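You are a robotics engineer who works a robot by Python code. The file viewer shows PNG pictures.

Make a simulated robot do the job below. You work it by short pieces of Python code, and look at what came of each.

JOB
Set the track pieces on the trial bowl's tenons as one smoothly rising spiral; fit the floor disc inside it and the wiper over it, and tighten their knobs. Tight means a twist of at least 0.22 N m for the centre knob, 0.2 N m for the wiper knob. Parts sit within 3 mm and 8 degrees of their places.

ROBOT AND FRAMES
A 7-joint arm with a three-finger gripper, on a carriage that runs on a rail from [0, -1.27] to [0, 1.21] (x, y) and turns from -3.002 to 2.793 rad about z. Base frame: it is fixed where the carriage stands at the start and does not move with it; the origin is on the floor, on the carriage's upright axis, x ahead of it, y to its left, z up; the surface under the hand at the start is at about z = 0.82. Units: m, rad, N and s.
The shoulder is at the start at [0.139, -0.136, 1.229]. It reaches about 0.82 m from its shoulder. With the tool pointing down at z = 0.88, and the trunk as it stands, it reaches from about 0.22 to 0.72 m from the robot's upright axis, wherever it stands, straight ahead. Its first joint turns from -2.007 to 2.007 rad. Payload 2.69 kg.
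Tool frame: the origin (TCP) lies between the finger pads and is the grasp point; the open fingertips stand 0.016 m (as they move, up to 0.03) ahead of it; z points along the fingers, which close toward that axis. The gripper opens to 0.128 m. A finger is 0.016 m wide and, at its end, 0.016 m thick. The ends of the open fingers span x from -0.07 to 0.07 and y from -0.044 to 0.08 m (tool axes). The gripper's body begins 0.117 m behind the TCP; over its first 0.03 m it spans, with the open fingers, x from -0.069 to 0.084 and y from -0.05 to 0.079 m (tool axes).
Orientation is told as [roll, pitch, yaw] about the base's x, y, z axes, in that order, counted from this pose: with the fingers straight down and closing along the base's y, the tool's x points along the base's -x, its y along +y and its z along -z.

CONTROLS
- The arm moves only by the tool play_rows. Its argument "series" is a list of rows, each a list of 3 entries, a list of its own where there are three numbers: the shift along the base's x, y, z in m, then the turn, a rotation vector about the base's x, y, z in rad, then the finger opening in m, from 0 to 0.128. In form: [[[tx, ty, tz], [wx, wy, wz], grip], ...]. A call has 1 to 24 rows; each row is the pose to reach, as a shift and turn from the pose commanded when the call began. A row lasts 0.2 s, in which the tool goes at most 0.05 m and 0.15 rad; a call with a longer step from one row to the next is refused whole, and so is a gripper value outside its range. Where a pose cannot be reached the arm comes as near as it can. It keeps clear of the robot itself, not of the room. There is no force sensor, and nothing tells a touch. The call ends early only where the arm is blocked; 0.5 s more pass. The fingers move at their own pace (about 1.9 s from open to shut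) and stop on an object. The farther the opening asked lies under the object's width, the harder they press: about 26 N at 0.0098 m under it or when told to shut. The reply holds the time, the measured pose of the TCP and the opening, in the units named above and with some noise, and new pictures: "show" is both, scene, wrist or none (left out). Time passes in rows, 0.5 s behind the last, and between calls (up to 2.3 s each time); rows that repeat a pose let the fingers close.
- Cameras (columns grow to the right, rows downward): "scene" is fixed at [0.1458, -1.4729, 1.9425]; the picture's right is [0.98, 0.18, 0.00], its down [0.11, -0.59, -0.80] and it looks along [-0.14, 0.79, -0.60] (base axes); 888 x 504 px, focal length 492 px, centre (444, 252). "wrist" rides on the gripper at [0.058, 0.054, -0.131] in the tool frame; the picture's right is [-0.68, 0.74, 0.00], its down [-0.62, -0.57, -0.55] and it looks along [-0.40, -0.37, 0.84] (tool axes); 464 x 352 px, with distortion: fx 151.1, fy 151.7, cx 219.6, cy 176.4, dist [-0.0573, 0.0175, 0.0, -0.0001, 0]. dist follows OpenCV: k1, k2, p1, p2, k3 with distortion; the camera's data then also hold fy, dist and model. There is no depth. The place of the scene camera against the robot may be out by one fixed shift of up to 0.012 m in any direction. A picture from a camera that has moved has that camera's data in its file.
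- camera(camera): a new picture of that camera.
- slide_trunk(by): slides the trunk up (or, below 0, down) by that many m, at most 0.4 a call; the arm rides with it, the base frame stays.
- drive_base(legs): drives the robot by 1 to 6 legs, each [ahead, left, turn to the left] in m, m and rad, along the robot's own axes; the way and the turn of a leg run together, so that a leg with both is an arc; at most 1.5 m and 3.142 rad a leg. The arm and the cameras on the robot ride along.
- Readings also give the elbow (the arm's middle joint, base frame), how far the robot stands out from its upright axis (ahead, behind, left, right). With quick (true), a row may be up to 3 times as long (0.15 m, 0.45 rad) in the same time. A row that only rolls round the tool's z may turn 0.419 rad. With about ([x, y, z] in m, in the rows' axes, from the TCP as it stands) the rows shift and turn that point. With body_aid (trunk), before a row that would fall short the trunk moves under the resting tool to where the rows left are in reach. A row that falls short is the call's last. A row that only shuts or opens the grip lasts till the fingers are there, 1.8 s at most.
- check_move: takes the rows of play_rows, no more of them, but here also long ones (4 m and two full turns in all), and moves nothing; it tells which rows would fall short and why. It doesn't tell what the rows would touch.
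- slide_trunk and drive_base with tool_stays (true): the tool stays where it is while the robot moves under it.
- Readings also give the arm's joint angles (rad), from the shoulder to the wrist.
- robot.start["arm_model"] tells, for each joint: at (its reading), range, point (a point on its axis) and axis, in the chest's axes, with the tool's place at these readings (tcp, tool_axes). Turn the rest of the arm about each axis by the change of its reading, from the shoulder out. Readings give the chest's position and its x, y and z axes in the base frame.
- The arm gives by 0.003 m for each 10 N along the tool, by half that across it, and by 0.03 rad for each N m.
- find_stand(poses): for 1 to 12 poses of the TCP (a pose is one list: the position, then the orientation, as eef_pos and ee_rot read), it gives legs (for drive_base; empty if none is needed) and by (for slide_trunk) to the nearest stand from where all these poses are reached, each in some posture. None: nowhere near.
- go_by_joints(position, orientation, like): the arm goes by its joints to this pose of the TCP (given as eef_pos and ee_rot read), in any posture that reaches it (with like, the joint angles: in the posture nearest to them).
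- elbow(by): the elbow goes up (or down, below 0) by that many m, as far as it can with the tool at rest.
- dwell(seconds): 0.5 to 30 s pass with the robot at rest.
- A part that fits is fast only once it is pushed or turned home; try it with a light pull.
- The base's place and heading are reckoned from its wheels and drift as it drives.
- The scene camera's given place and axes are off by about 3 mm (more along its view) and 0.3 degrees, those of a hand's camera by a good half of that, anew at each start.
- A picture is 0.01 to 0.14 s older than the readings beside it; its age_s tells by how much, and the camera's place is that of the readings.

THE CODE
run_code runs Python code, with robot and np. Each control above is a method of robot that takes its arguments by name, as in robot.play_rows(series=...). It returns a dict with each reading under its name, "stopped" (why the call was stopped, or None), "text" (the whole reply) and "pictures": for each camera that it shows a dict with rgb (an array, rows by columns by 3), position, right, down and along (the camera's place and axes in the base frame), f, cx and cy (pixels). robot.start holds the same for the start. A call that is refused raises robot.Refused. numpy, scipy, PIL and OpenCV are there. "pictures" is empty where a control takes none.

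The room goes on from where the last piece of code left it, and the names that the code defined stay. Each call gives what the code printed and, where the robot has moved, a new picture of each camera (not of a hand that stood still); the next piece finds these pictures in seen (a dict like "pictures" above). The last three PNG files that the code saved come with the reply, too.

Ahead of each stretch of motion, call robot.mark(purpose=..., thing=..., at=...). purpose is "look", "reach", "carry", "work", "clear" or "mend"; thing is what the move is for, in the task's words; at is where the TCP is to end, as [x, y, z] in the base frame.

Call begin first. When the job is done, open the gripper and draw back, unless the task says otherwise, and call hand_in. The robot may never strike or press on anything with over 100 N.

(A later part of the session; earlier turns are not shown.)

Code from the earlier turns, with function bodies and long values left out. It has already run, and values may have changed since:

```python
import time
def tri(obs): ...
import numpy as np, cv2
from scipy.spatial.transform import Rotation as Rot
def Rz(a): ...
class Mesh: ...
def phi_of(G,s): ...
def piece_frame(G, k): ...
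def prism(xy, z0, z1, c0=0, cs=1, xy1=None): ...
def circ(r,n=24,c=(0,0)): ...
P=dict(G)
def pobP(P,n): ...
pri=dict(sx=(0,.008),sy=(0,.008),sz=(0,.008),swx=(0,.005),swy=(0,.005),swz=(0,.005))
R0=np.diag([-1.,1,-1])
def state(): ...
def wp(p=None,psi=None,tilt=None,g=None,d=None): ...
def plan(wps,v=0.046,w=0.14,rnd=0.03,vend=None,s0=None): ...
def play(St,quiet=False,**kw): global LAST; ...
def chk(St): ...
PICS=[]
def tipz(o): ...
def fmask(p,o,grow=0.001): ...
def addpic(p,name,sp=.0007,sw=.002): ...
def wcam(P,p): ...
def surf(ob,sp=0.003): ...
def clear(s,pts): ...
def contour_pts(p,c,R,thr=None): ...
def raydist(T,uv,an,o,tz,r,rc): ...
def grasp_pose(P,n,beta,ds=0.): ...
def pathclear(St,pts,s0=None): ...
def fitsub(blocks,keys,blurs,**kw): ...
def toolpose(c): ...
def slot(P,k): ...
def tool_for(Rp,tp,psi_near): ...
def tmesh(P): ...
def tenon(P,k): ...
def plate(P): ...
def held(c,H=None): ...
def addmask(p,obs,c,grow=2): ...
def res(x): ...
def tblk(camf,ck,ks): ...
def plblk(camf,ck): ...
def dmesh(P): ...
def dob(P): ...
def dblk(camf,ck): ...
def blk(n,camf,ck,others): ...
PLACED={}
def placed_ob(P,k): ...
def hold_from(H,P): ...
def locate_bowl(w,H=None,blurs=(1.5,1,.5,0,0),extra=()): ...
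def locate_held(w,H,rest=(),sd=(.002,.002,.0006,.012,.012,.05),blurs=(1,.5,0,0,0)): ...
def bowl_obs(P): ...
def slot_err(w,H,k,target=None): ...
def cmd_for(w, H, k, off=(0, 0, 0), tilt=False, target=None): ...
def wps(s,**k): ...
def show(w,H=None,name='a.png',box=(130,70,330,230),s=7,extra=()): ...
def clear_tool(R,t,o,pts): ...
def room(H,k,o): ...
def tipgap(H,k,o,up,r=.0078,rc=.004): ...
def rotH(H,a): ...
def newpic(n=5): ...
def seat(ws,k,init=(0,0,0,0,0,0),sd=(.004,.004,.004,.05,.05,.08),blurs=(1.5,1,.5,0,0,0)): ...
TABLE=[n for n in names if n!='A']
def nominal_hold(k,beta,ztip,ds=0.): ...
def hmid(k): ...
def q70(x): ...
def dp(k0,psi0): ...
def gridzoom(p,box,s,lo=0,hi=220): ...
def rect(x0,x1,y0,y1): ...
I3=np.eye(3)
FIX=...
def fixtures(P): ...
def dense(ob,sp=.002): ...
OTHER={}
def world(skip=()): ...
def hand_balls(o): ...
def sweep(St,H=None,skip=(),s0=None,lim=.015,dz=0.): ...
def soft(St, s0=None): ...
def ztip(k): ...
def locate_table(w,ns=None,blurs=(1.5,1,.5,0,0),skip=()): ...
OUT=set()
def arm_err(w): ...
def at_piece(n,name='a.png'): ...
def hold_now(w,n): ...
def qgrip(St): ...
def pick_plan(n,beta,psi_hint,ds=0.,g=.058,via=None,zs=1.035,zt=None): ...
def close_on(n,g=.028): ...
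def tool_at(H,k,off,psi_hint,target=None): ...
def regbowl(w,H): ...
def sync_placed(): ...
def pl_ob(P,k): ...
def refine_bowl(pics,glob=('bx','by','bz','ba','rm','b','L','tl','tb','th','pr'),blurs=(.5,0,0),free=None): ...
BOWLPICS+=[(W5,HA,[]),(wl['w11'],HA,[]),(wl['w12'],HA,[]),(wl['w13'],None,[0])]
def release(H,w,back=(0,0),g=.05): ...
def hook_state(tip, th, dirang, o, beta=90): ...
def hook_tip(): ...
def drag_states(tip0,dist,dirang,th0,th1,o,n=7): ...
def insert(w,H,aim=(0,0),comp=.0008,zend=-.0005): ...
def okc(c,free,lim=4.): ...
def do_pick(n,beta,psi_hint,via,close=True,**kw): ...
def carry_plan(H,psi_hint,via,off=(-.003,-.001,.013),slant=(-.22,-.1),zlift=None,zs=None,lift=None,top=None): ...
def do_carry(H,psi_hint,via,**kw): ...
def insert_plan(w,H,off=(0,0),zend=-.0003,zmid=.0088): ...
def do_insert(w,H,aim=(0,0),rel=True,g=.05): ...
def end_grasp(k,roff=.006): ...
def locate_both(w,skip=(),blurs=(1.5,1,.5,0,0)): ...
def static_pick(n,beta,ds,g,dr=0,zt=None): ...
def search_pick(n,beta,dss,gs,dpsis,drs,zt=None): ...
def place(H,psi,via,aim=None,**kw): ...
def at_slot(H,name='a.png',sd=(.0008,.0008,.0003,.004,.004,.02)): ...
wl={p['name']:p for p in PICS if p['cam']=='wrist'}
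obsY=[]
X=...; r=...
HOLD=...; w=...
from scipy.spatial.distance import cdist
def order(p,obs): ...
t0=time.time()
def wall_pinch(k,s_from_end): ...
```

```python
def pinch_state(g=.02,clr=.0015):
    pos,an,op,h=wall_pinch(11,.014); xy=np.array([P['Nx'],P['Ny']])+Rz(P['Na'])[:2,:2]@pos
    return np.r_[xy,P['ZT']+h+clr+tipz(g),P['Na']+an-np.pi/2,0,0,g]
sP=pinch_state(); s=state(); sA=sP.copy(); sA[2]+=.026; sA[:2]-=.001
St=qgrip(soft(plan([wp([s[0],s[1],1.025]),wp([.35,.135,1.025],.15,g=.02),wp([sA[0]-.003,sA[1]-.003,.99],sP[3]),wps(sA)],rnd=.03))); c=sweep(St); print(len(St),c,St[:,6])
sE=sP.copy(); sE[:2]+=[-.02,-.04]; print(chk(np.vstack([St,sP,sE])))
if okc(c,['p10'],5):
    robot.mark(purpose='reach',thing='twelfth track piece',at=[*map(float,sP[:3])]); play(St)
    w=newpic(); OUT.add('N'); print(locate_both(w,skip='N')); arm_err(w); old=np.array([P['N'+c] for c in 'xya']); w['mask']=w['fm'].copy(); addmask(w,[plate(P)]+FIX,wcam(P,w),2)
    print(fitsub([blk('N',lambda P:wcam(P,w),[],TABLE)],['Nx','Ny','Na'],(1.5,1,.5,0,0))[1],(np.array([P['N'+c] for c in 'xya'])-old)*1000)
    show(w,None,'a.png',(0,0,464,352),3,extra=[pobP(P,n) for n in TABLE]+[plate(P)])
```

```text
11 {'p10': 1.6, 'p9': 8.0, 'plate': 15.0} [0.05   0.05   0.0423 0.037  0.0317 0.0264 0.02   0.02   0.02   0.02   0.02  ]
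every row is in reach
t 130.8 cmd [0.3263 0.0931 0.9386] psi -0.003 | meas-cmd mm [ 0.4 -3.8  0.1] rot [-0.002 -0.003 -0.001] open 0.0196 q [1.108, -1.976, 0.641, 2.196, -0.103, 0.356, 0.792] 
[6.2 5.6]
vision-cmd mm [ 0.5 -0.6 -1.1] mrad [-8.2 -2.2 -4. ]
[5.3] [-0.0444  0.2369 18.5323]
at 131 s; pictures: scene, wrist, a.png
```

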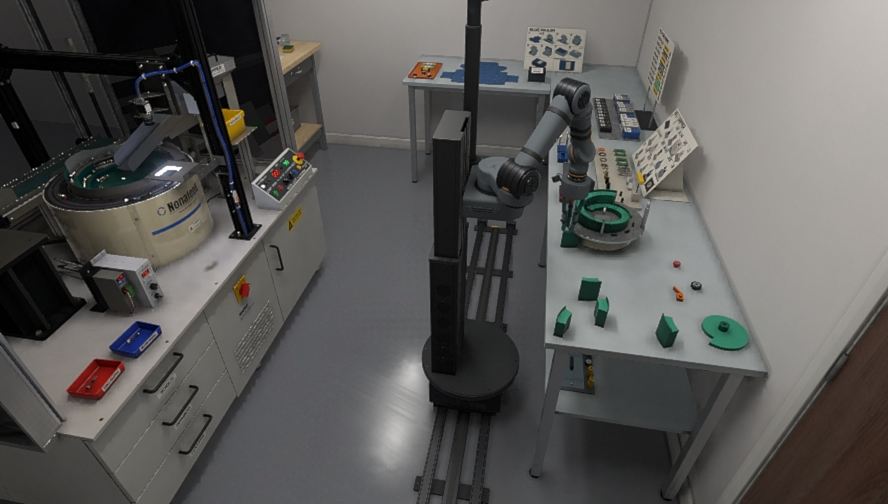

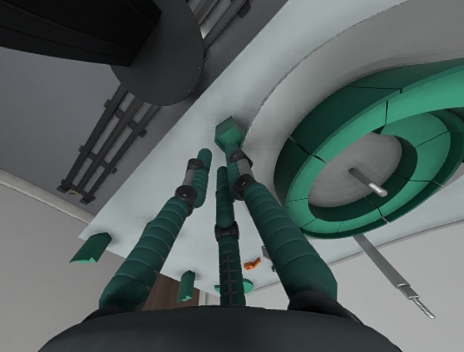

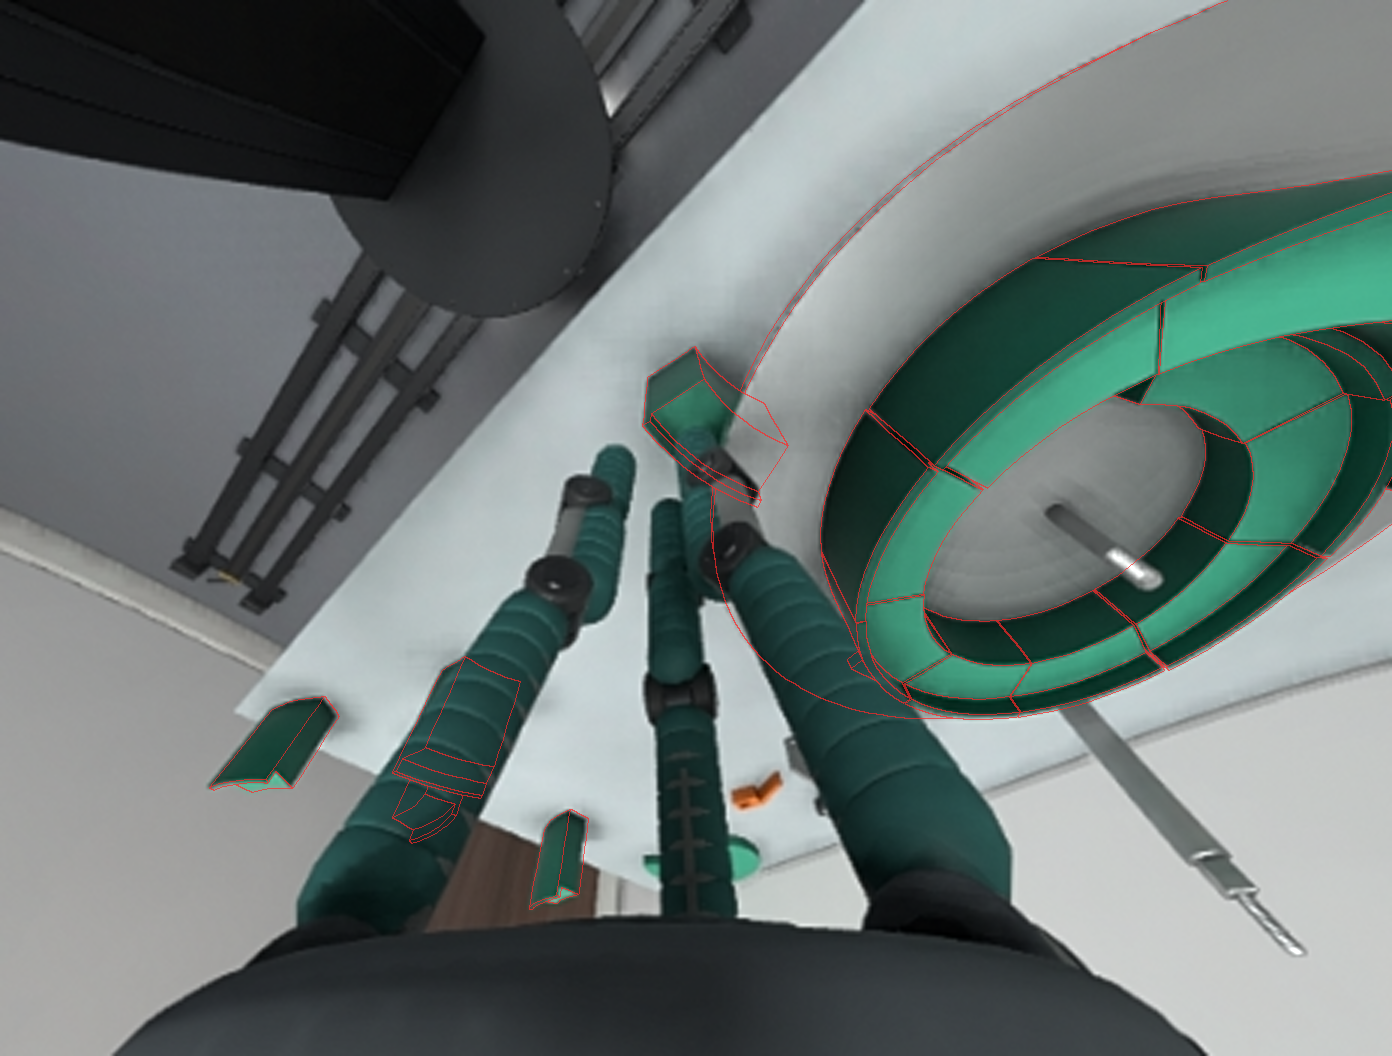

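```python
wN0=w; Rt,tt=toolpose(wcam(P,w)); err=tt-w['cmd'][:3]; err[2]*=.6
sP=pinch_state(); sP[:3]-=err; s=state(); sC=sP.copy(); sC[6]=.004; sC[2]-=.0006
play([s+(sP-s)*[.8,.8,.45,1,1,1,1],s+(sP-s)*[1,1,.88,1,1,1,1],sP,sP,sC,sC])
w=newpic(); print(locate_both(w,skip='N')); arm_err(w); old=np.array([P['N'+c] for c in 'xya']); w['mask']=w['fm'].copy(); addmask(w,[plate(P)]+FIX,wcam(P,w),2)
print(fitsub([blk('N',lambda P:wcam(P,w),[],TABLE)],['Nx','Ny','Na'],(1.5,1,.5,0,0))[1],(np.array([P['N'+c] for c in 'xya'])-old)*1000)
show(w,None,'a.png',(160,90,300,220),9,extra=[pobP(P,n) for n in TABLE]+[plate(P)])
```

```text
t 132.5 cmd [0.327  0.0946 0.9127] psi 0.016 | meas-cmd mm [ 0.2 -3.   0.5] rot [-0.002 -0.002 -0.002] open 0.0097 q [1.114, -1.981, 0.728, 2.18, -0.082, 0.272, 0.799] 
[6.6 7.1]
vision-cmd mm [ 0.3 -0.6 -0.5] mrad [-8.  -1.5 -5.5]
[5.6] [-0.268   0.4357 22.5788]
at 133 s; pictures: scene, wrist, a.png
```

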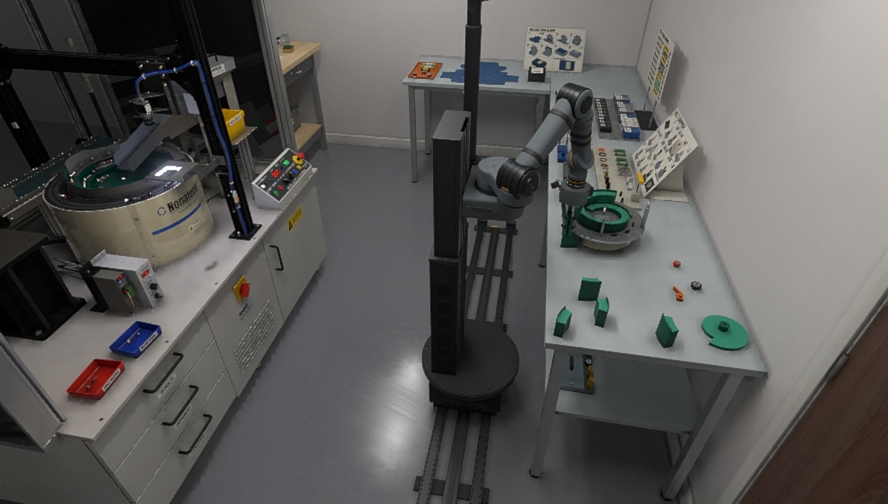

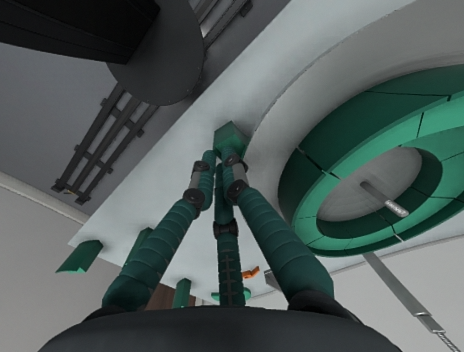

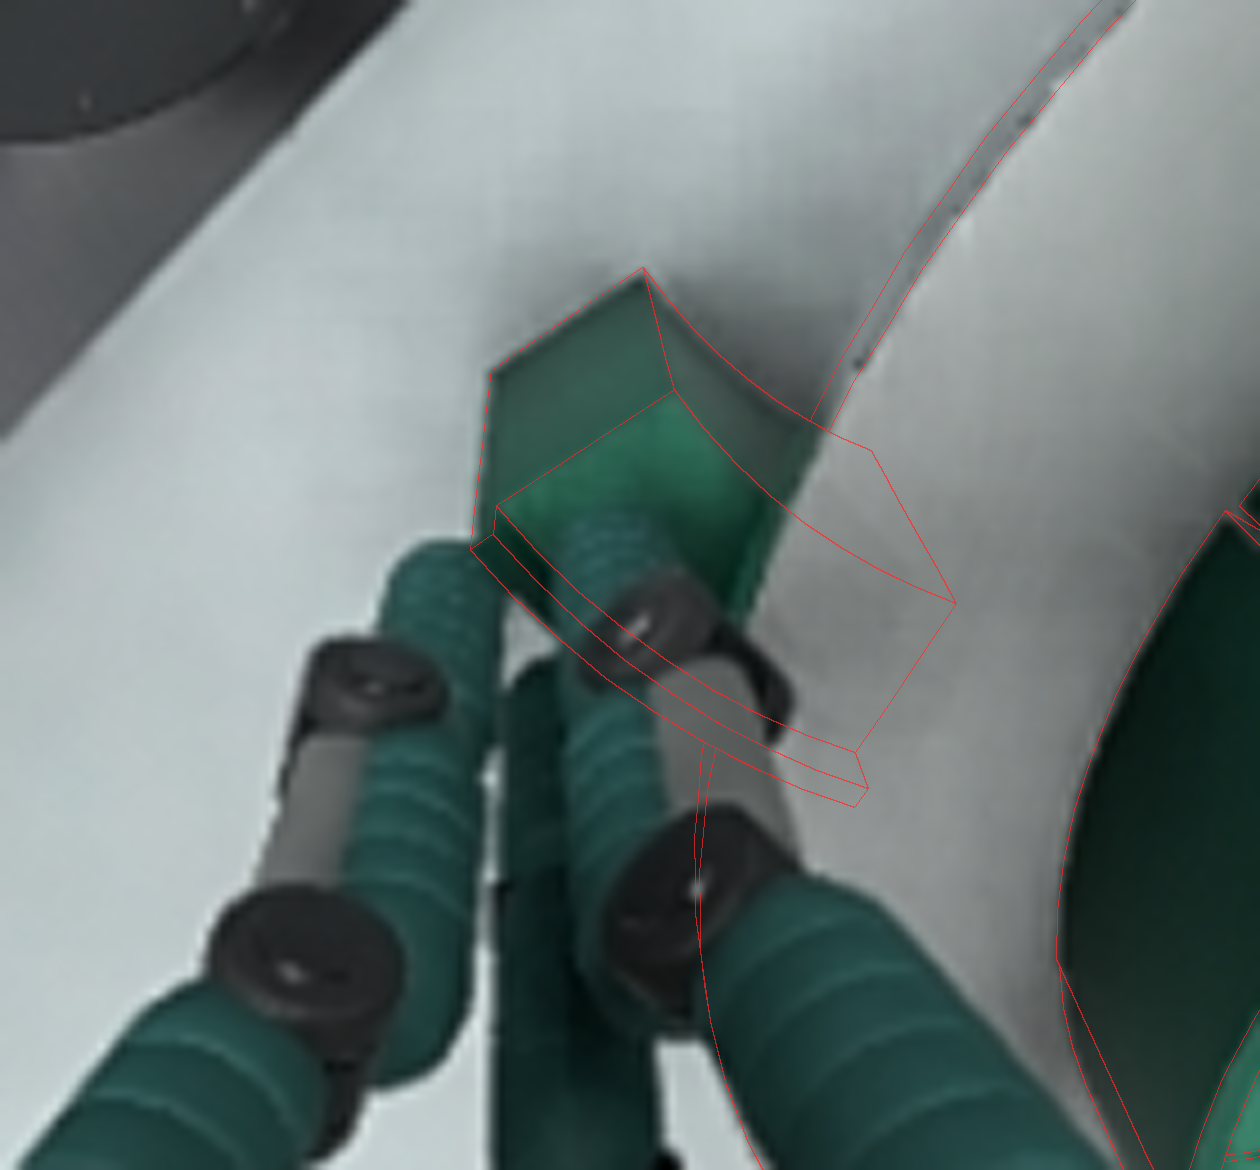

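```python
s=state(); sE=s.copy(); sE[:2]+=[-.02,-.042]; St=np.array([s+(sE-s)*f for f in(.08,.25,.5,.75,.93,1)]); sO=sE.copy(); sO[6]=.018; sO[2]+=.0008
robot.mark(purpose='work',thing='twelfth track piece',at=[*map(float,sE[:3])]); play(np.vstack([St,sE,sO]))
P['Nx']-=.02; P['Ny']-=.042
w=newpic(); print(locate_both(w,skip='N')); arm_err(w); old=np.array([P['N'+c] for c in 'xya']); w['mask']=w['fm'].copy(); addmask(w,[plate(P)]+FIX,wcam(P,w),2)
print(fitsub([blk('N',lambda P:wcam(P,w),[],TABLE)],['Nx','Ny','Na'],(2,1.5,1,.5,0,0))[1],(np.array([P['N'+c] for c in 'xya'])-old)*1000)
show(w,None,'a.png',(160,90,300,220),9,extra=[pobP(P,n) for n in TABLE]+[plate(P)])
```

```text
t 134.5 cmd [0.307  0.0526 0.9135] psi 0.016 | meas-cmd mm [-0.1 -2.7  0.3] rot [ 0.    -0.002 -0.002] open 0.0179 q [1.218, -2.018, 0.688, 2.316, -0.059, 0.159, 0.766] 
[6.4 9.4]
vision-cmd mm [ 0.6  0.4 -0.2] mrad [-6.8 -2.4 -4.4]
[5.] [  0.2602   0.1772 -23.2006]
at 135 s; pictures: scene, wrist, a.png
```

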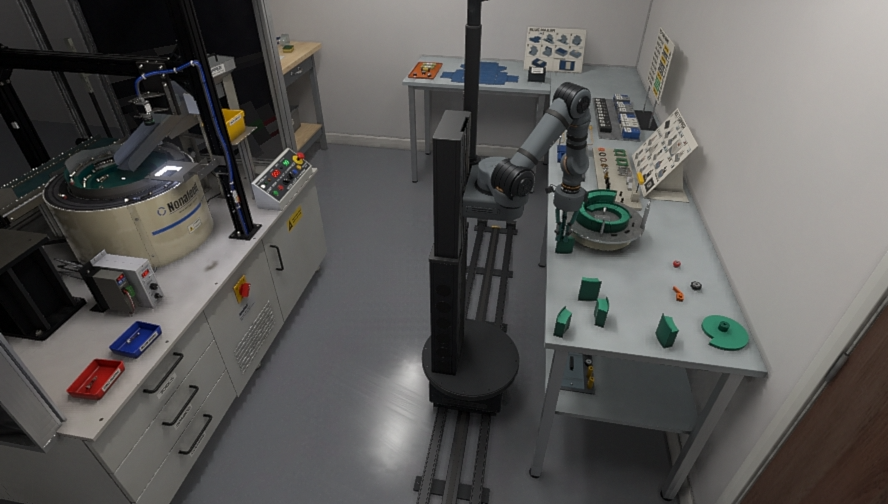

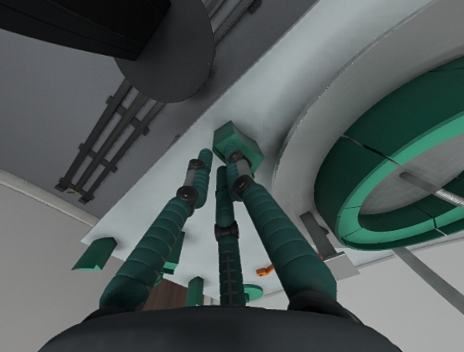

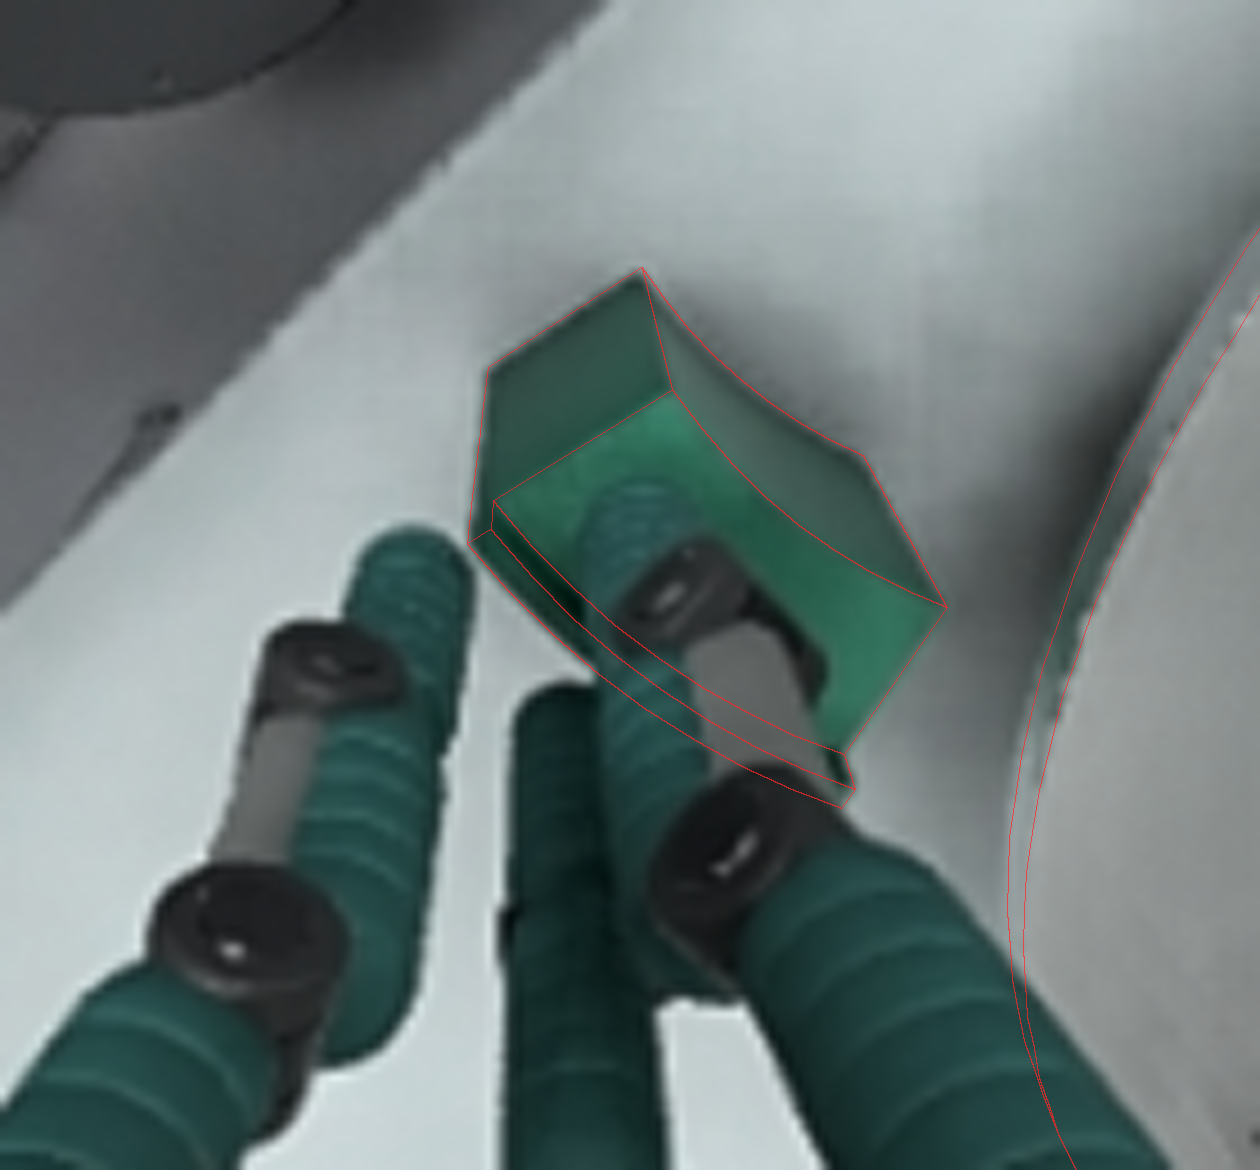

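```python
xy,psi,op=grasp_pose(P,'N',90); z=P['ZT']+ztip(11)+.0305; s0=state(); s1=np.r_[xy,s0[2]+.012,psi,0,0,.056]; s2=s1.copy(); s2[2]=z
a=s0.copy(); a[2]+=.011; b=s0+(s1-s0)*.6; b[2]=s1[2]+.002; St=np.array([a,b,s1,s1+(s2-s1)*.4,s1+(s2-s1)*.88,s2]); St[:,6]=.056; c=sweep(St,s0=np.r_[a[:6],.02]); print(c)
if okc(c,[],2):
    robot.mark(purpose='reach',thing='twelfth track piece',at=[*map(float,s2[:3])]); play(St)
    w,d,r=at_piece('N','b.png')
    if np.abs(d[:2]).max()<3 and r<9.5:
        w2,HOLD=close_on('N'); print(HOLD['t'],room(HOLD,11,.04),room(HOLD,11,.05))
        St=carry_plan(HOLD,2.45,[((.37,.10),.4)],off=(-.003,-.003,.013),slant=(-.18,-.12),zs=1.072,lift=[wp(d=[-.003,-.003,.14])]); print(len(St),sweep(St,HOLD),chk(St))
```

```text
{'N': 5.0, 'plate': 11.9}
t 136.1 cmd [0.3248 0.0641 0.8895] psi 0.164 | meas-cmd mm [ 0.3 -2.7  2.5] rot [ 0.     0.004 -0.003] open 0.0561 q [1.134, -1.93, 0.757, 2.265, -0.017, 0.136, 0.585] 
{'P': 6.9}
vision-cmd mm [-0.2 -1.4  1.3] mrad [-2.2  1.2 -3.7]
N moved mm/mrad [-0.6 -1.7  2.4] rms [5.1]
t 136.8 cmd [0.3248 0.0641 0.8895] psi 0.164 | meas-cmd mm [-0.3 -3.   2. ] rot [ 0.     0.004 -0.003] open 0.0416 q [1.136, -1.932, 0.757, 2.269, -0.016, 0.134, 0.585] 
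N shift on closing [0.6 0.5 9.7] rms [5.]
[-0.0009  0.0063  0.0702] {('p', 10): 6.6} {('p', 10): 6.4}
21 {'held-plate': 9.9, 'held-p10': 4.2, 'held-p1': 3.1, 'held-p2': 4.6, 'p10': 10.9} every row is in reach
at 137 s; pictures: scene, wrist, b.png
```

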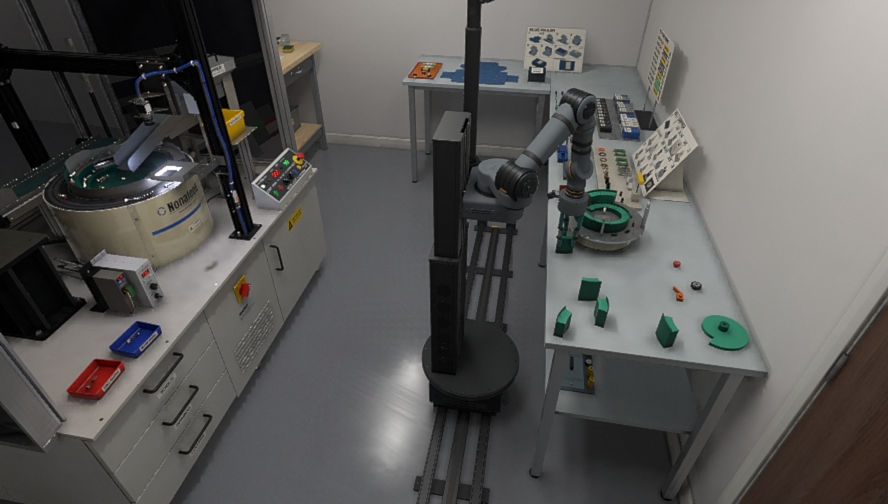

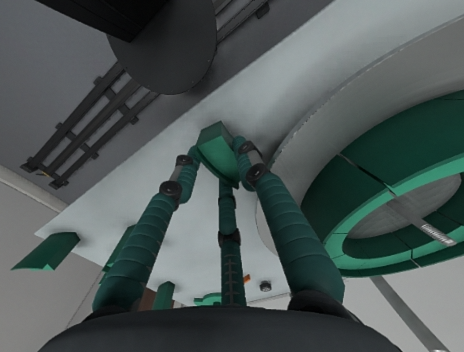

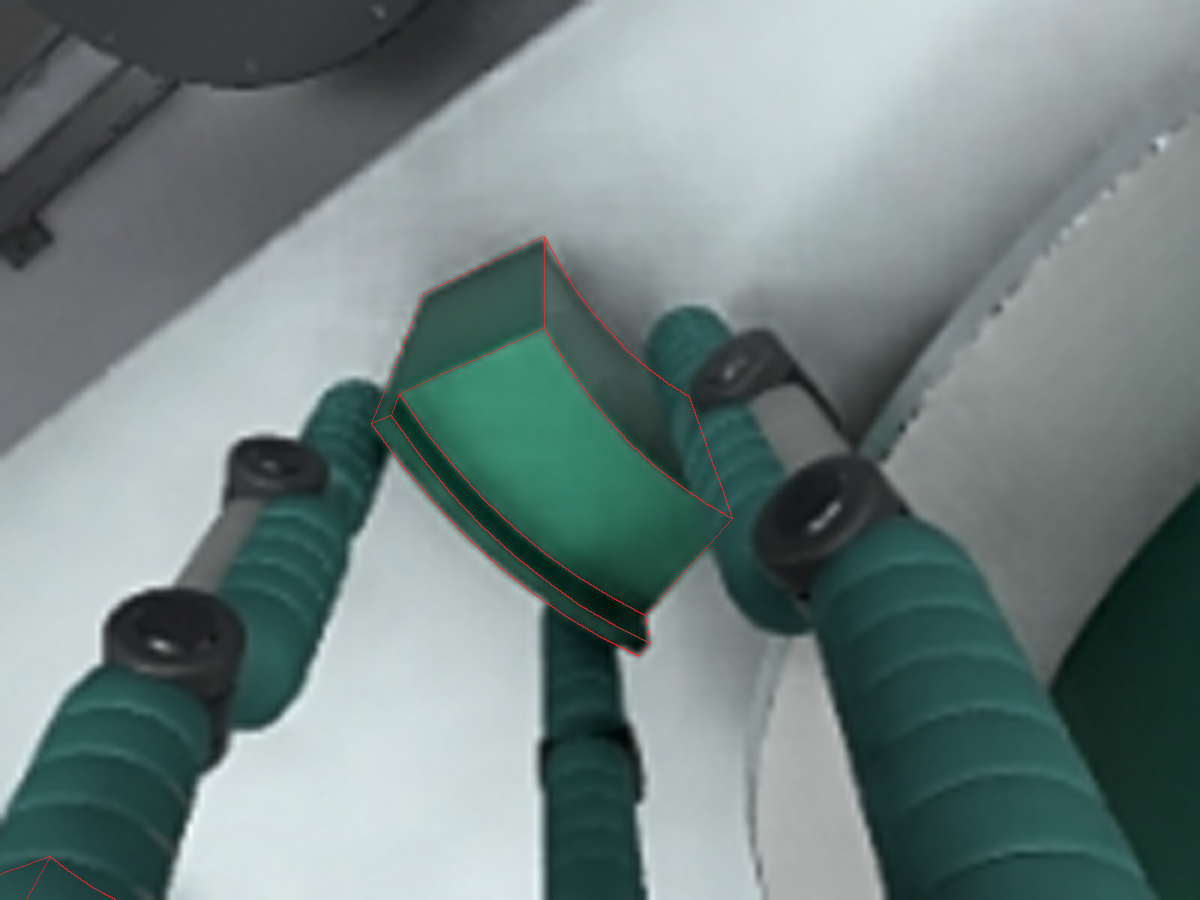

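```python
for q in w2['keys']: pri[q]=(0,.0015 if 'w' not in q[-2:] else .004)
print(locate_both(w2)); arm_err(w2)
print(fitsub([blk('N',lambda P:wcam(P,w2),[],['N'])],['Nx','Ny','Na'],(1,.5,0,0))[1]); op=HOLD['op']; HOLD=hold_now(w2,'N'); HOLD['op']=op; print(HOLD['t'],Rot.from_matrix(HOLD['R']@R0).as_rotvec())
w,HOLD,ok=place(HOLD,2.45,[((.37,.10),.4)],off=(-.003,-.003,.013),slant=(-.18,-.12),zs=1.072,lift=[wp(d=[-.003,-.003,.14])])
```

```text
[5.8 7.9]
vision-cmd mm [-0.3 -0.2  1. ] mrad [-2.4  2.5 -7.4]
[5.]
[-0.0009  0.0064  0.0699] [-0.002  -0.0028  0.0301]
21 {'held-plate': 9.9, 'held-p10': 4.2, 'held-p1': 3.1, 'held-p2': 4.6, 'p10': 11.0} every row is in reach
t 141.5 cmd [0.5446 0.2907 0.9819] psi 2.436 | meas-cmd mm [ 1.8 -2.9 -0. ] rot [ 0.     0.004 -0.001] open 0.0416 q [0.246, -1.021, 0.935, 1.206, -0.321, 1.175, -1.981] 
bowl rms [9.9 4.3]
vision-cmd mm [ 0.6 -0.3 -2.2] mrad [ 2.8  4.7 -6. ]
in-hand change mm/mrad [ 0.  -0.1  0.1  1.3  0.8  5.1] sd [0.2 0.2 0.3 3.  3.4 6.5] rms [5.4]
piece - slot: along(-=ahead) -3.3 inward -3.1 up 10.8 mm, rot mrad [  2.  -7. -11.] | cam corr [-0.  -1.2 -1.5  1.2  3.4 -2.6]
piece - slot: along(-=ahead) -3.3 inward -3.1 up 10.8 mm, rot mrad [  2.  -7. -11.] | cam corr [-0.  -1.2 -1.5  1.2  3.4 -2.6]
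t 142.6 cmd [0.5404 0.2907 0.9707] psi 2.447 | meas-cmd mm [ 1.1 -2.8  0. ] rot [ 0.     0.004 -0.002] open 0.0416 q [0.26, -1.044, 0.949, 1.227, -0.307, 1.133, -1.969] 
bowl rms [10.2  6.1]
vision-cmd mm [ 0.3 -1.  -2. ] mrad [ 4.5  5.3 -9.2]
in-hand change mm/mrad [ 0.3 -0.1 -0.2 -0.4  3.6  2. ] sd [0.2 0.4 0.6 5.  6.  8.5] rms [6.9]
piece - slot: along(-=ahead) -0.6 inward 0.2 up -0.2 mm, rot mrad [ 1. -5. -5.] | cam corr [-0.1 -0.6 -0.1  2.5  4.1 -3. ]
t 143.2 cmd [0.5404 0.2907 0.9707] psi 2.447 | meas-cmd mm [ 1.2 -2.8  0.2] rot [0.    0.    0.001] open 0.0503 q [0.262, -1.044, 0.949, 1.227, -0.305, 1.131, -1.974] 
seat 11: mm/mrad [-1.   0.7  0.2  2.8 -0.9  6. ] sd [0.2 0.4 0.5 4.7 6.2 5.9] rms [7.]
seat 11: mm/mrad [-1.   0.4 -0.   0.   0.   3.6] sd [0.2 0.1 0.  0.1 0.1 6. ] rms [7.]
at 143 s; pictures: scene, wrist, a.png
```

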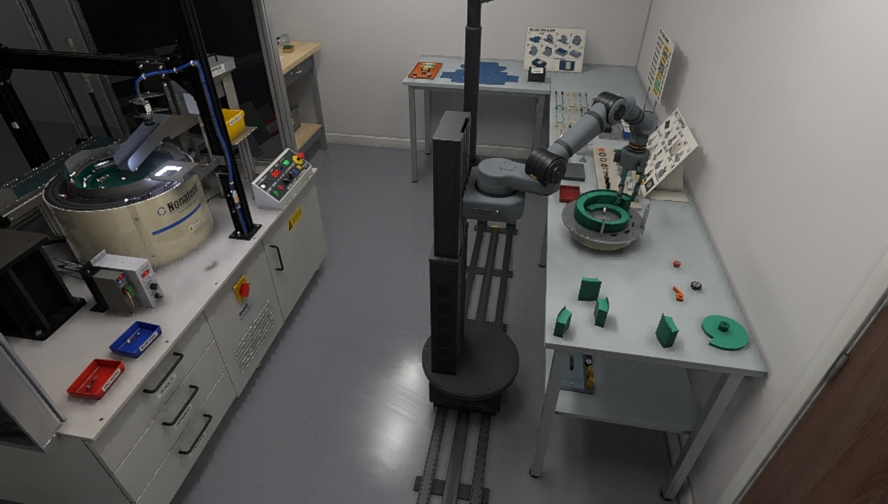

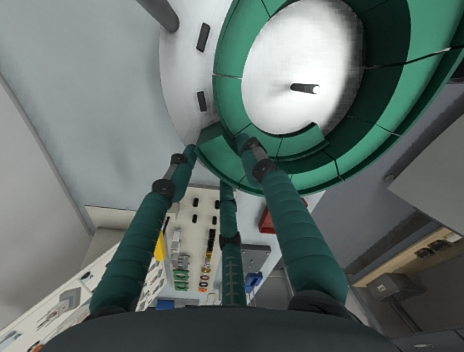

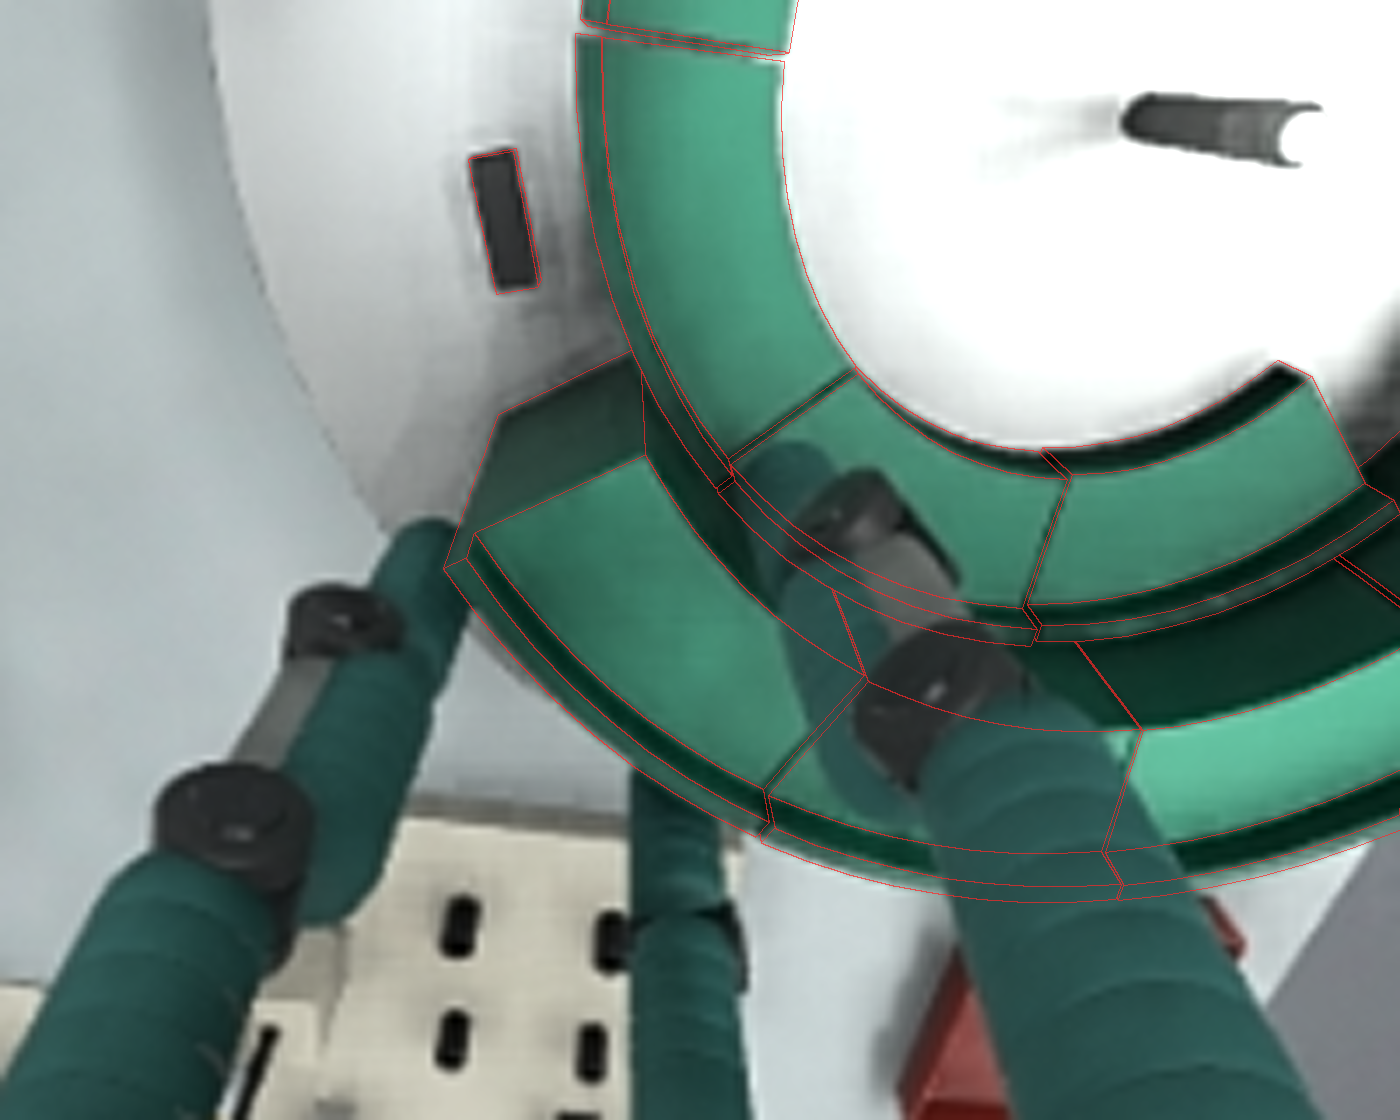

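```python
import inspect
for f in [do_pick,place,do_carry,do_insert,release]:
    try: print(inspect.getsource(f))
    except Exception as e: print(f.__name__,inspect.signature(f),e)
print(TABLE); print(PLACED); print(state()); print(FIX); print(OTHER)
```

```text
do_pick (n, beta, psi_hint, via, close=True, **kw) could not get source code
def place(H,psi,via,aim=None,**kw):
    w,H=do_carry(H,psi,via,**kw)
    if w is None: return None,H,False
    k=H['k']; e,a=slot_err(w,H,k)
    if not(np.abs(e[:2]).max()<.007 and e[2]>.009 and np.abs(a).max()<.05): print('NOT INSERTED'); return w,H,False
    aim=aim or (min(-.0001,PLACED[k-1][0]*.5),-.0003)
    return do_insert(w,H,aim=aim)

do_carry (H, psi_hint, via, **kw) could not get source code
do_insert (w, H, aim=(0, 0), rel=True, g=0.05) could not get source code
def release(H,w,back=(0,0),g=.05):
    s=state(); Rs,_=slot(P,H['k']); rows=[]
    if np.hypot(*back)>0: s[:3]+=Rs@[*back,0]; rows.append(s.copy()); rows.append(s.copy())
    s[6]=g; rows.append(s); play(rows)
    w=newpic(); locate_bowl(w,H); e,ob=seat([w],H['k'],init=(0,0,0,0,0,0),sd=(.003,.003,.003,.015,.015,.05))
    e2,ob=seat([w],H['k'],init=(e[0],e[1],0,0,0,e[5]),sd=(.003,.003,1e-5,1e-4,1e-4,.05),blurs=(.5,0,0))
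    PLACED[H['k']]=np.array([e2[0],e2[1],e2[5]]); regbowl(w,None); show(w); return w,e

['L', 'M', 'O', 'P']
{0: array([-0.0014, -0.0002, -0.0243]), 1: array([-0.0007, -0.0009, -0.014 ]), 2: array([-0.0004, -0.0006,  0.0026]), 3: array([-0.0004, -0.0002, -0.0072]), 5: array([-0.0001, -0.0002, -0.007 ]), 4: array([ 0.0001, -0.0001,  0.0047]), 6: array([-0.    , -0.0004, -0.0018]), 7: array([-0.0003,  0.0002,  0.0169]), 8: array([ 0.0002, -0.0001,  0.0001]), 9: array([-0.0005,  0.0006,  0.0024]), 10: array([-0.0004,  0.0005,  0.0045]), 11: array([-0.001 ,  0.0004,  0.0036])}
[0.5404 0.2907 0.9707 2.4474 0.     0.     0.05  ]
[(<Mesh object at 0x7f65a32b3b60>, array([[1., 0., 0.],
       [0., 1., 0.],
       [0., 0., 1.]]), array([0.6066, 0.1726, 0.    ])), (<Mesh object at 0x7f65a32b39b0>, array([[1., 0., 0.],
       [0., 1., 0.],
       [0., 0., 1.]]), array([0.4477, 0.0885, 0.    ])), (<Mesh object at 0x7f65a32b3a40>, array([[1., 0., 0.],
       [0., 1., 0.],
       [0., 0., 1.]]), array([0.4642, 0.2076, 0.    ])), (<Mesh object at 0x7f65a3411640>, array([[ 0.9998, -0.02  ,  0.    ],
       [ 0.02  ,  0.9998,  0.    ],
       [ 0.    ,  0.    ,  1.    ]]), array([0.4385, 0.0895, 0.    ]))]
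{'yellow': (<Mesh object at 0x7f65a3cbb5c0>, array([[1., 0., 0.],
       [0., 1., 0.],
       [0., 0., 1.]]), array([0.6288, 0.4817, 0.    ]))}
at 143 s; pictures: none, as the robot has not moved
```

```python
import types,dis
names=[n for n,v in globals().items() if isinstance(v,types.FunctionType)]
srcs=[]
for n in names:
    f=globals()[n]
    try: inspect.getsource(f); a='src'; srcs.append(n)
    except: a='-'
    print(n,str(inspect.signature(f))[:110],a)
print({k:round(float(v),4) for k,v in P.items() if not (k[0]=='w' and k[1].isdigit())})
```

```text
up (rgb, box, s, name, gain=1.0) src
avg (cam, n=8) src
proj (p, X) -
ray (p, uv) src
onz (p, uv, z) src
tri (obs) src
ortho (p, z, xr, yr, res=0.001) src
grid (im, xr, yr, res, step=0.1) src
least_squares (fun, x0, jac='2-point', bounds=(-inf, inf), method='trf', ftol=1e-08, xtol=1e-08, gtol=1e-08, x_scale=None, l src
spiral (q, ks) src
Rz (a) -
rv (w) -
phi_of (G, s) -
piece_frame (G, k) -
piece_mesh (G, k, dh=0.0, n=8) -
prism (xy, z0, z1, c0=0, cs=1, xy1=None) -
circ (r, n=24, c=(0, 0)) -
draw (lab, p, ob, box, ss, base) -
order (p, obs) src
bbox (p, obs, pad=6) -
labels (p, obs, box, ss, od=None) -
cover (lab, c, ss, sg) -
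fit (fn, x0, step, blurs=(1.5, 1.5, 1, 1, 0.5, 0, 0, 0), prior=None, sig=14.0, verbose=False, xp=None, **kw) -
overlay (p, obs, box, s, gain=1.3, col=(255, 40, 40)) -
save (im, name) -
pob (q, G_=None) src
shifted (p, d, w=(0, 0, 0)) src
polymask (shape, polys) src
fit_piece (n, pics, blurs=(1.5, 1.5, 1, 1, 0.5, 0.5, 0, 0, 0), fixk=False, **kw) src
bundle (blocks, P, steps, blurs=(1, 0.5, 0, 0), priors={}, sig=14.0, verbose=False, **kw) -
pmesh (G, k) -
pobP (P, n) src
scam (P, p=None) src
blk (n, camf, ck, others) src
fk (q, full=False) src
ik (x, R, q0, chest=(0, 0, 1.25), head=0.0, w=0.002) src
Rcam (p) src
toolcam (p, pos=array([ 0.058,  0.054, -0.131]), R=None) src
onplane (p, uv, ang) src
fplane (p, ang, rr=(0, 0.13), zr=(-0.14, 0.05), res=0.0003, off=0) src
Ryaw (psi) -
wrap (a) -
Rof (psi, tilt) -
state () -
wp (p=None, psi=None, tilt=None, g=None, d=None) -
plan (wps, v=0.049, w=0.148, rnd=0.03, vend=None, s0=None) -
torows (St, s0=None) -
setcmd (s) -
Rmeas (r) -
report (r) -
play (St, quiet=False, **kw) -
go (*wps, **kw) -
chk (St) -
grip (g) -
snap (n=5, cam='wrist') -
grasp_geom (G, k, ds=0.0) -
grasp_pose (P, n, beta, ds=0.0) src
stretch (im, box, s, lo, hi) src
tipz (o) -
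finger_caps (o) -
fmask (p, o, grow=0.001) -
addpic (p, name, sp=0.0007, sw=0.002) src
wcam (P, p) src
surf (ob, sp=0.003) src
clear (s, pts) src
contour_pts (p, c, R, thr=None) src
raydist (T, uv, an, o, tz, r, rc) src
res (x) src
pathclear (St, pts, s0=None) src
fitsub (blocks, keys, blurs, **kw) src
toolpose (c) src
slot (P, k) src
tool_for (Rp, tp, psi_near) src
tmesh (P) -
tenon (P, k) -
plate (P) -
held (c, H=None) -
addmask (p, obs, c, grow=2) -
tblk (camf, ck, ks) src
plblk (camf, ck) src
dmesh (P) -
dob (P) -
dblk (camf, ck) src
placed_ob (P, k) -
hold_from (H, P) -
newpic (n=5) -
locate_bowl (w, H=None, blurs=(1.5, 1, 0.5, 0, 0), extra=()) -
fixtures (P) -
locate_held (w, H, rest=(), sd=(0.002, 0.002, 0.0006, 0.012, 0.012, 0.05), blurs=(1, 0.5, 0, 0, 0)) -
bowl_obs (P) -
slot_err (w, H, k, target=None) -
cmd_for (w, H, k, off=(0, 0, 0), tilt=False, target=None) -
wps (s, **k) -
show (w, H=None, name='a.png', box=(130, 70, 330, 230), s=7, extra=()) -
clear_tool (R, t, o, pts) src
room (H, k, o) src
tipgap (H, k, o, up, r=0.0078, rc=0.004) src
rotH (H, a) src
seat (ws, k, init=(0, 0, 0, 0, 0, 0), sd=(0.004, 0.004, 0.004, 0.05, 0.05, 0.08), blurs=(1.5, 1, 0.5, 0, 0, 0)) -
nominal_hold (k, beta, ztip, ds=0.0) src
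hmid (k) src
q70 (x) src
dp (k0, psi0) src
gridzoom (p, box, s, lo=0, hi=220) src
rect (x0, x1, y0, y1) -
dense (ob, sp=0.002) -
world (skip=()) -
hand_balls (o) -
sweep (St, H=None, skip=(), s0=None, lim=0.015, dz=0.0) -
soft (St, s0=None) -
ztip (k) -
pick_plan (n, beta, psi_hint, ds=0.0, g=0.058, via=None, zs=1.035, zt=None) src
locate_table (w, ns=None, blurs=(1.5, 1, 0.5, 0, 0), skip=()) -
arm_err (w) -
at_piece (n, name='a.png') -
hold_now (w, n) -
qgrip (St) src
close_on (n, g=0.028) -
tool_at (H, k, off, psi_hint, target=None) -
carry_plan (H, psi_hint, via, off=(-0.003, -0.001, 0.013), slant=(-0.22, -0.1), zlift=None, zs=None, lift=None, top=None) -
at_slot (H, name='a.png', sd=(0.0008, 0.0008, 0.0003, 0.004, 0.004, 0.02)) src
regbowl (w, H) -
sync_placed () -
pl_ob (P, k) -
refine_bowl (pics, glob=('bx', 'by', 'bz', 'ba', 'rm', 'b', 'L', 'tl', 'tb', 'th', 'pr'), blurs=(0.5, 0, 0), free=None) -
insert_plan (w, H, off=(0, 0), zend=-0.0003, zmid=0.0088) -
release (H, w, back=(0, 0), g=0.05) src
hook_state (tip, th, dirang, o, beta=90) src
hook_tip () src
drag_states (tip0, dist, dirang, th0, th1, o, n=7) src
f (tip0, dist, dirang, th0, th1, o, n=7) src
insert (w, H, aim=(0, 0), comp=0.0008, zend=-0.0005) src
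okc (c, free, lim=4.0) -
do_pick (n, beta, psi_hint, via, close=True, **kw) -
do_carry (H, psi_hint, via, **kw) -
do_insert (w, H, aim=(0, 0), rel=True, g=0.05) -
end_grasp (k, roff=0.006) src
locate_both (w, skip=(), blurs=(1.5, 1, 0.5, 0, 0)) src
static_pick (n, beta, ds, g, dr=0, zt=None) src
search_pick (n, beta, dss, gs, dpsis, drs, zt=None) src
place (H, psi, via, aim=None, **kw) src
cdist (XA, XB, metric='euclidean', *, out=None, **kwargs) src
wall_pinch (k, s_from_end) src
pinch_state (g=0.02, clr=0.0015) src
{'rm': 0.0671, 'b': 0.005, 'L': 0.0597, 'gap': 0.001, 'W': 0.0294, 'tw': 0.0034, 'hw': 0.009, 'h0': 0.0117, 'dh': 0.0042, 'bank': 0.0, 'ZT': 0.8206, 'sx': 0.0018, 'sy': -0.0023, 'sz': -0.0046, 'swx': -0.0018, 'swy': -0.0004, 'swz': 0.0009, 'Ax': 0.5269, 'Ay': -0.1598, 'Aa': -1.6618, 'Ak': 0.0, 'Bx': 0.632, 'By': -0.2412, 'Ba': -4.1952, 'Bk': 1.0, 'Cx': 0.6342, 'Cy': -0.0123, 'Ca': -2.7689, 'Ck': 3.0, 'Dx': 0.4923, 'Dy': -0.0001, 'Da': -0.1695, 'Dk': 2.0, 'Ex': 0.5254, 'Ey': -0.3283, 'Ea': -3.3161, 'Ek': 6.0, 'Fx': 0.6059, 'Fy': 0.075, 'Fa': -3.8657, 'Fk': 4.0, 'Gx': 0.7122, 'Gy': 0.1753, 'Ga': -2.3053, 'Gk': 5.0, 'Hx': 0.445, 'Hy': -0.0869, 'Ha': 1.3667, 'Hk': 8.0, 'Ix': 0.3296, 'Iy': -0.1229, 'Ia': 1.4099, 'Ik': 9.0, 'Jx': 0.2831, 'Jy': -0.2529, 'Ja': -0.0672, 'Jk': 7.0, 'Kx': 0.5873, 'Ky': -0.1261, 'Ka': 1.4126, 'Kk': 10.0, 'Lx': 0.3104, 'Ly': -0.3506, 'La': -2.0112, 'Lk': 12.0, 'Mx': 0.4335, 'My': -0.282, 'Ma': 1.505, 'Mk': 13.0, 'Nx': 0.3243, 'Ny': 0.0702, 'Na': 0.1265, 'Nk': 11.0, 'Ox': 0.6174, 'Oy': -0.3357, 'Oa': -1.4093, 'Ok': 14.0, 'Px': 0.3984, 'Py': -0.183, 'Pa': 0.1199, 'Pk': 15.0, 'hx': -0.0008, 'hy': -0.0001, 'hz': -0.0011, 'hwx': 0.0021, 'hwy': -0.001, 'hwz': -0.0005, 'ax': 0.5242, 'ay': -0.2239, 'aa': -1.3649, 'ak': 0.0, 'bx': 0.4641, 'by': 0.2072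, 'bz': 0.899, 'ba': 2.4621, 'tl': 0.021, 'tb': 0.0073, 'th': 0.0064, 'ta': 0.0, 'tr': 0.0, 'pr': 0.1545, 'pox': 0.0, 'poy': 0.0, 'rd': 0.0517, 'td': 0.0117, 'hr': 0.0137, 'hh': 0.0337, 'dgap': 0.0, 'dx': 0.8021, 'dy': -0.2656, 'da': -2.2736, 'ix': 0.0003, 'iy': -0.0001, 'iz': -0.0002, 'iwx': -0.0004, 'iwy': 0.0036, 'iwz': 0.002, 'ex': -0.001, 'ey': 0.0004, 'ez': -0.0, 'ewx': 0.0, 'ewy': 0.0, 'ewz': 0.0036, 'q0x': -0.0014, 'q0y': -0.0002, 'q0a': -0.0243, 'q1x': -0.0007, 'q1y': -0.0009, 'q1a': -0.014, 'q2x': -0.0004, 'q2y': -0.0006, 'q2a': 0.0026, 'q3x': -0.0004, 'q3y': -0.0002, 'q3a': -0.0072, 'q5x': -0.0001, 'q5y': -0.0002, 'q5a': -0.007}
at 143 s; pictures: none, as the robot has not moved
```

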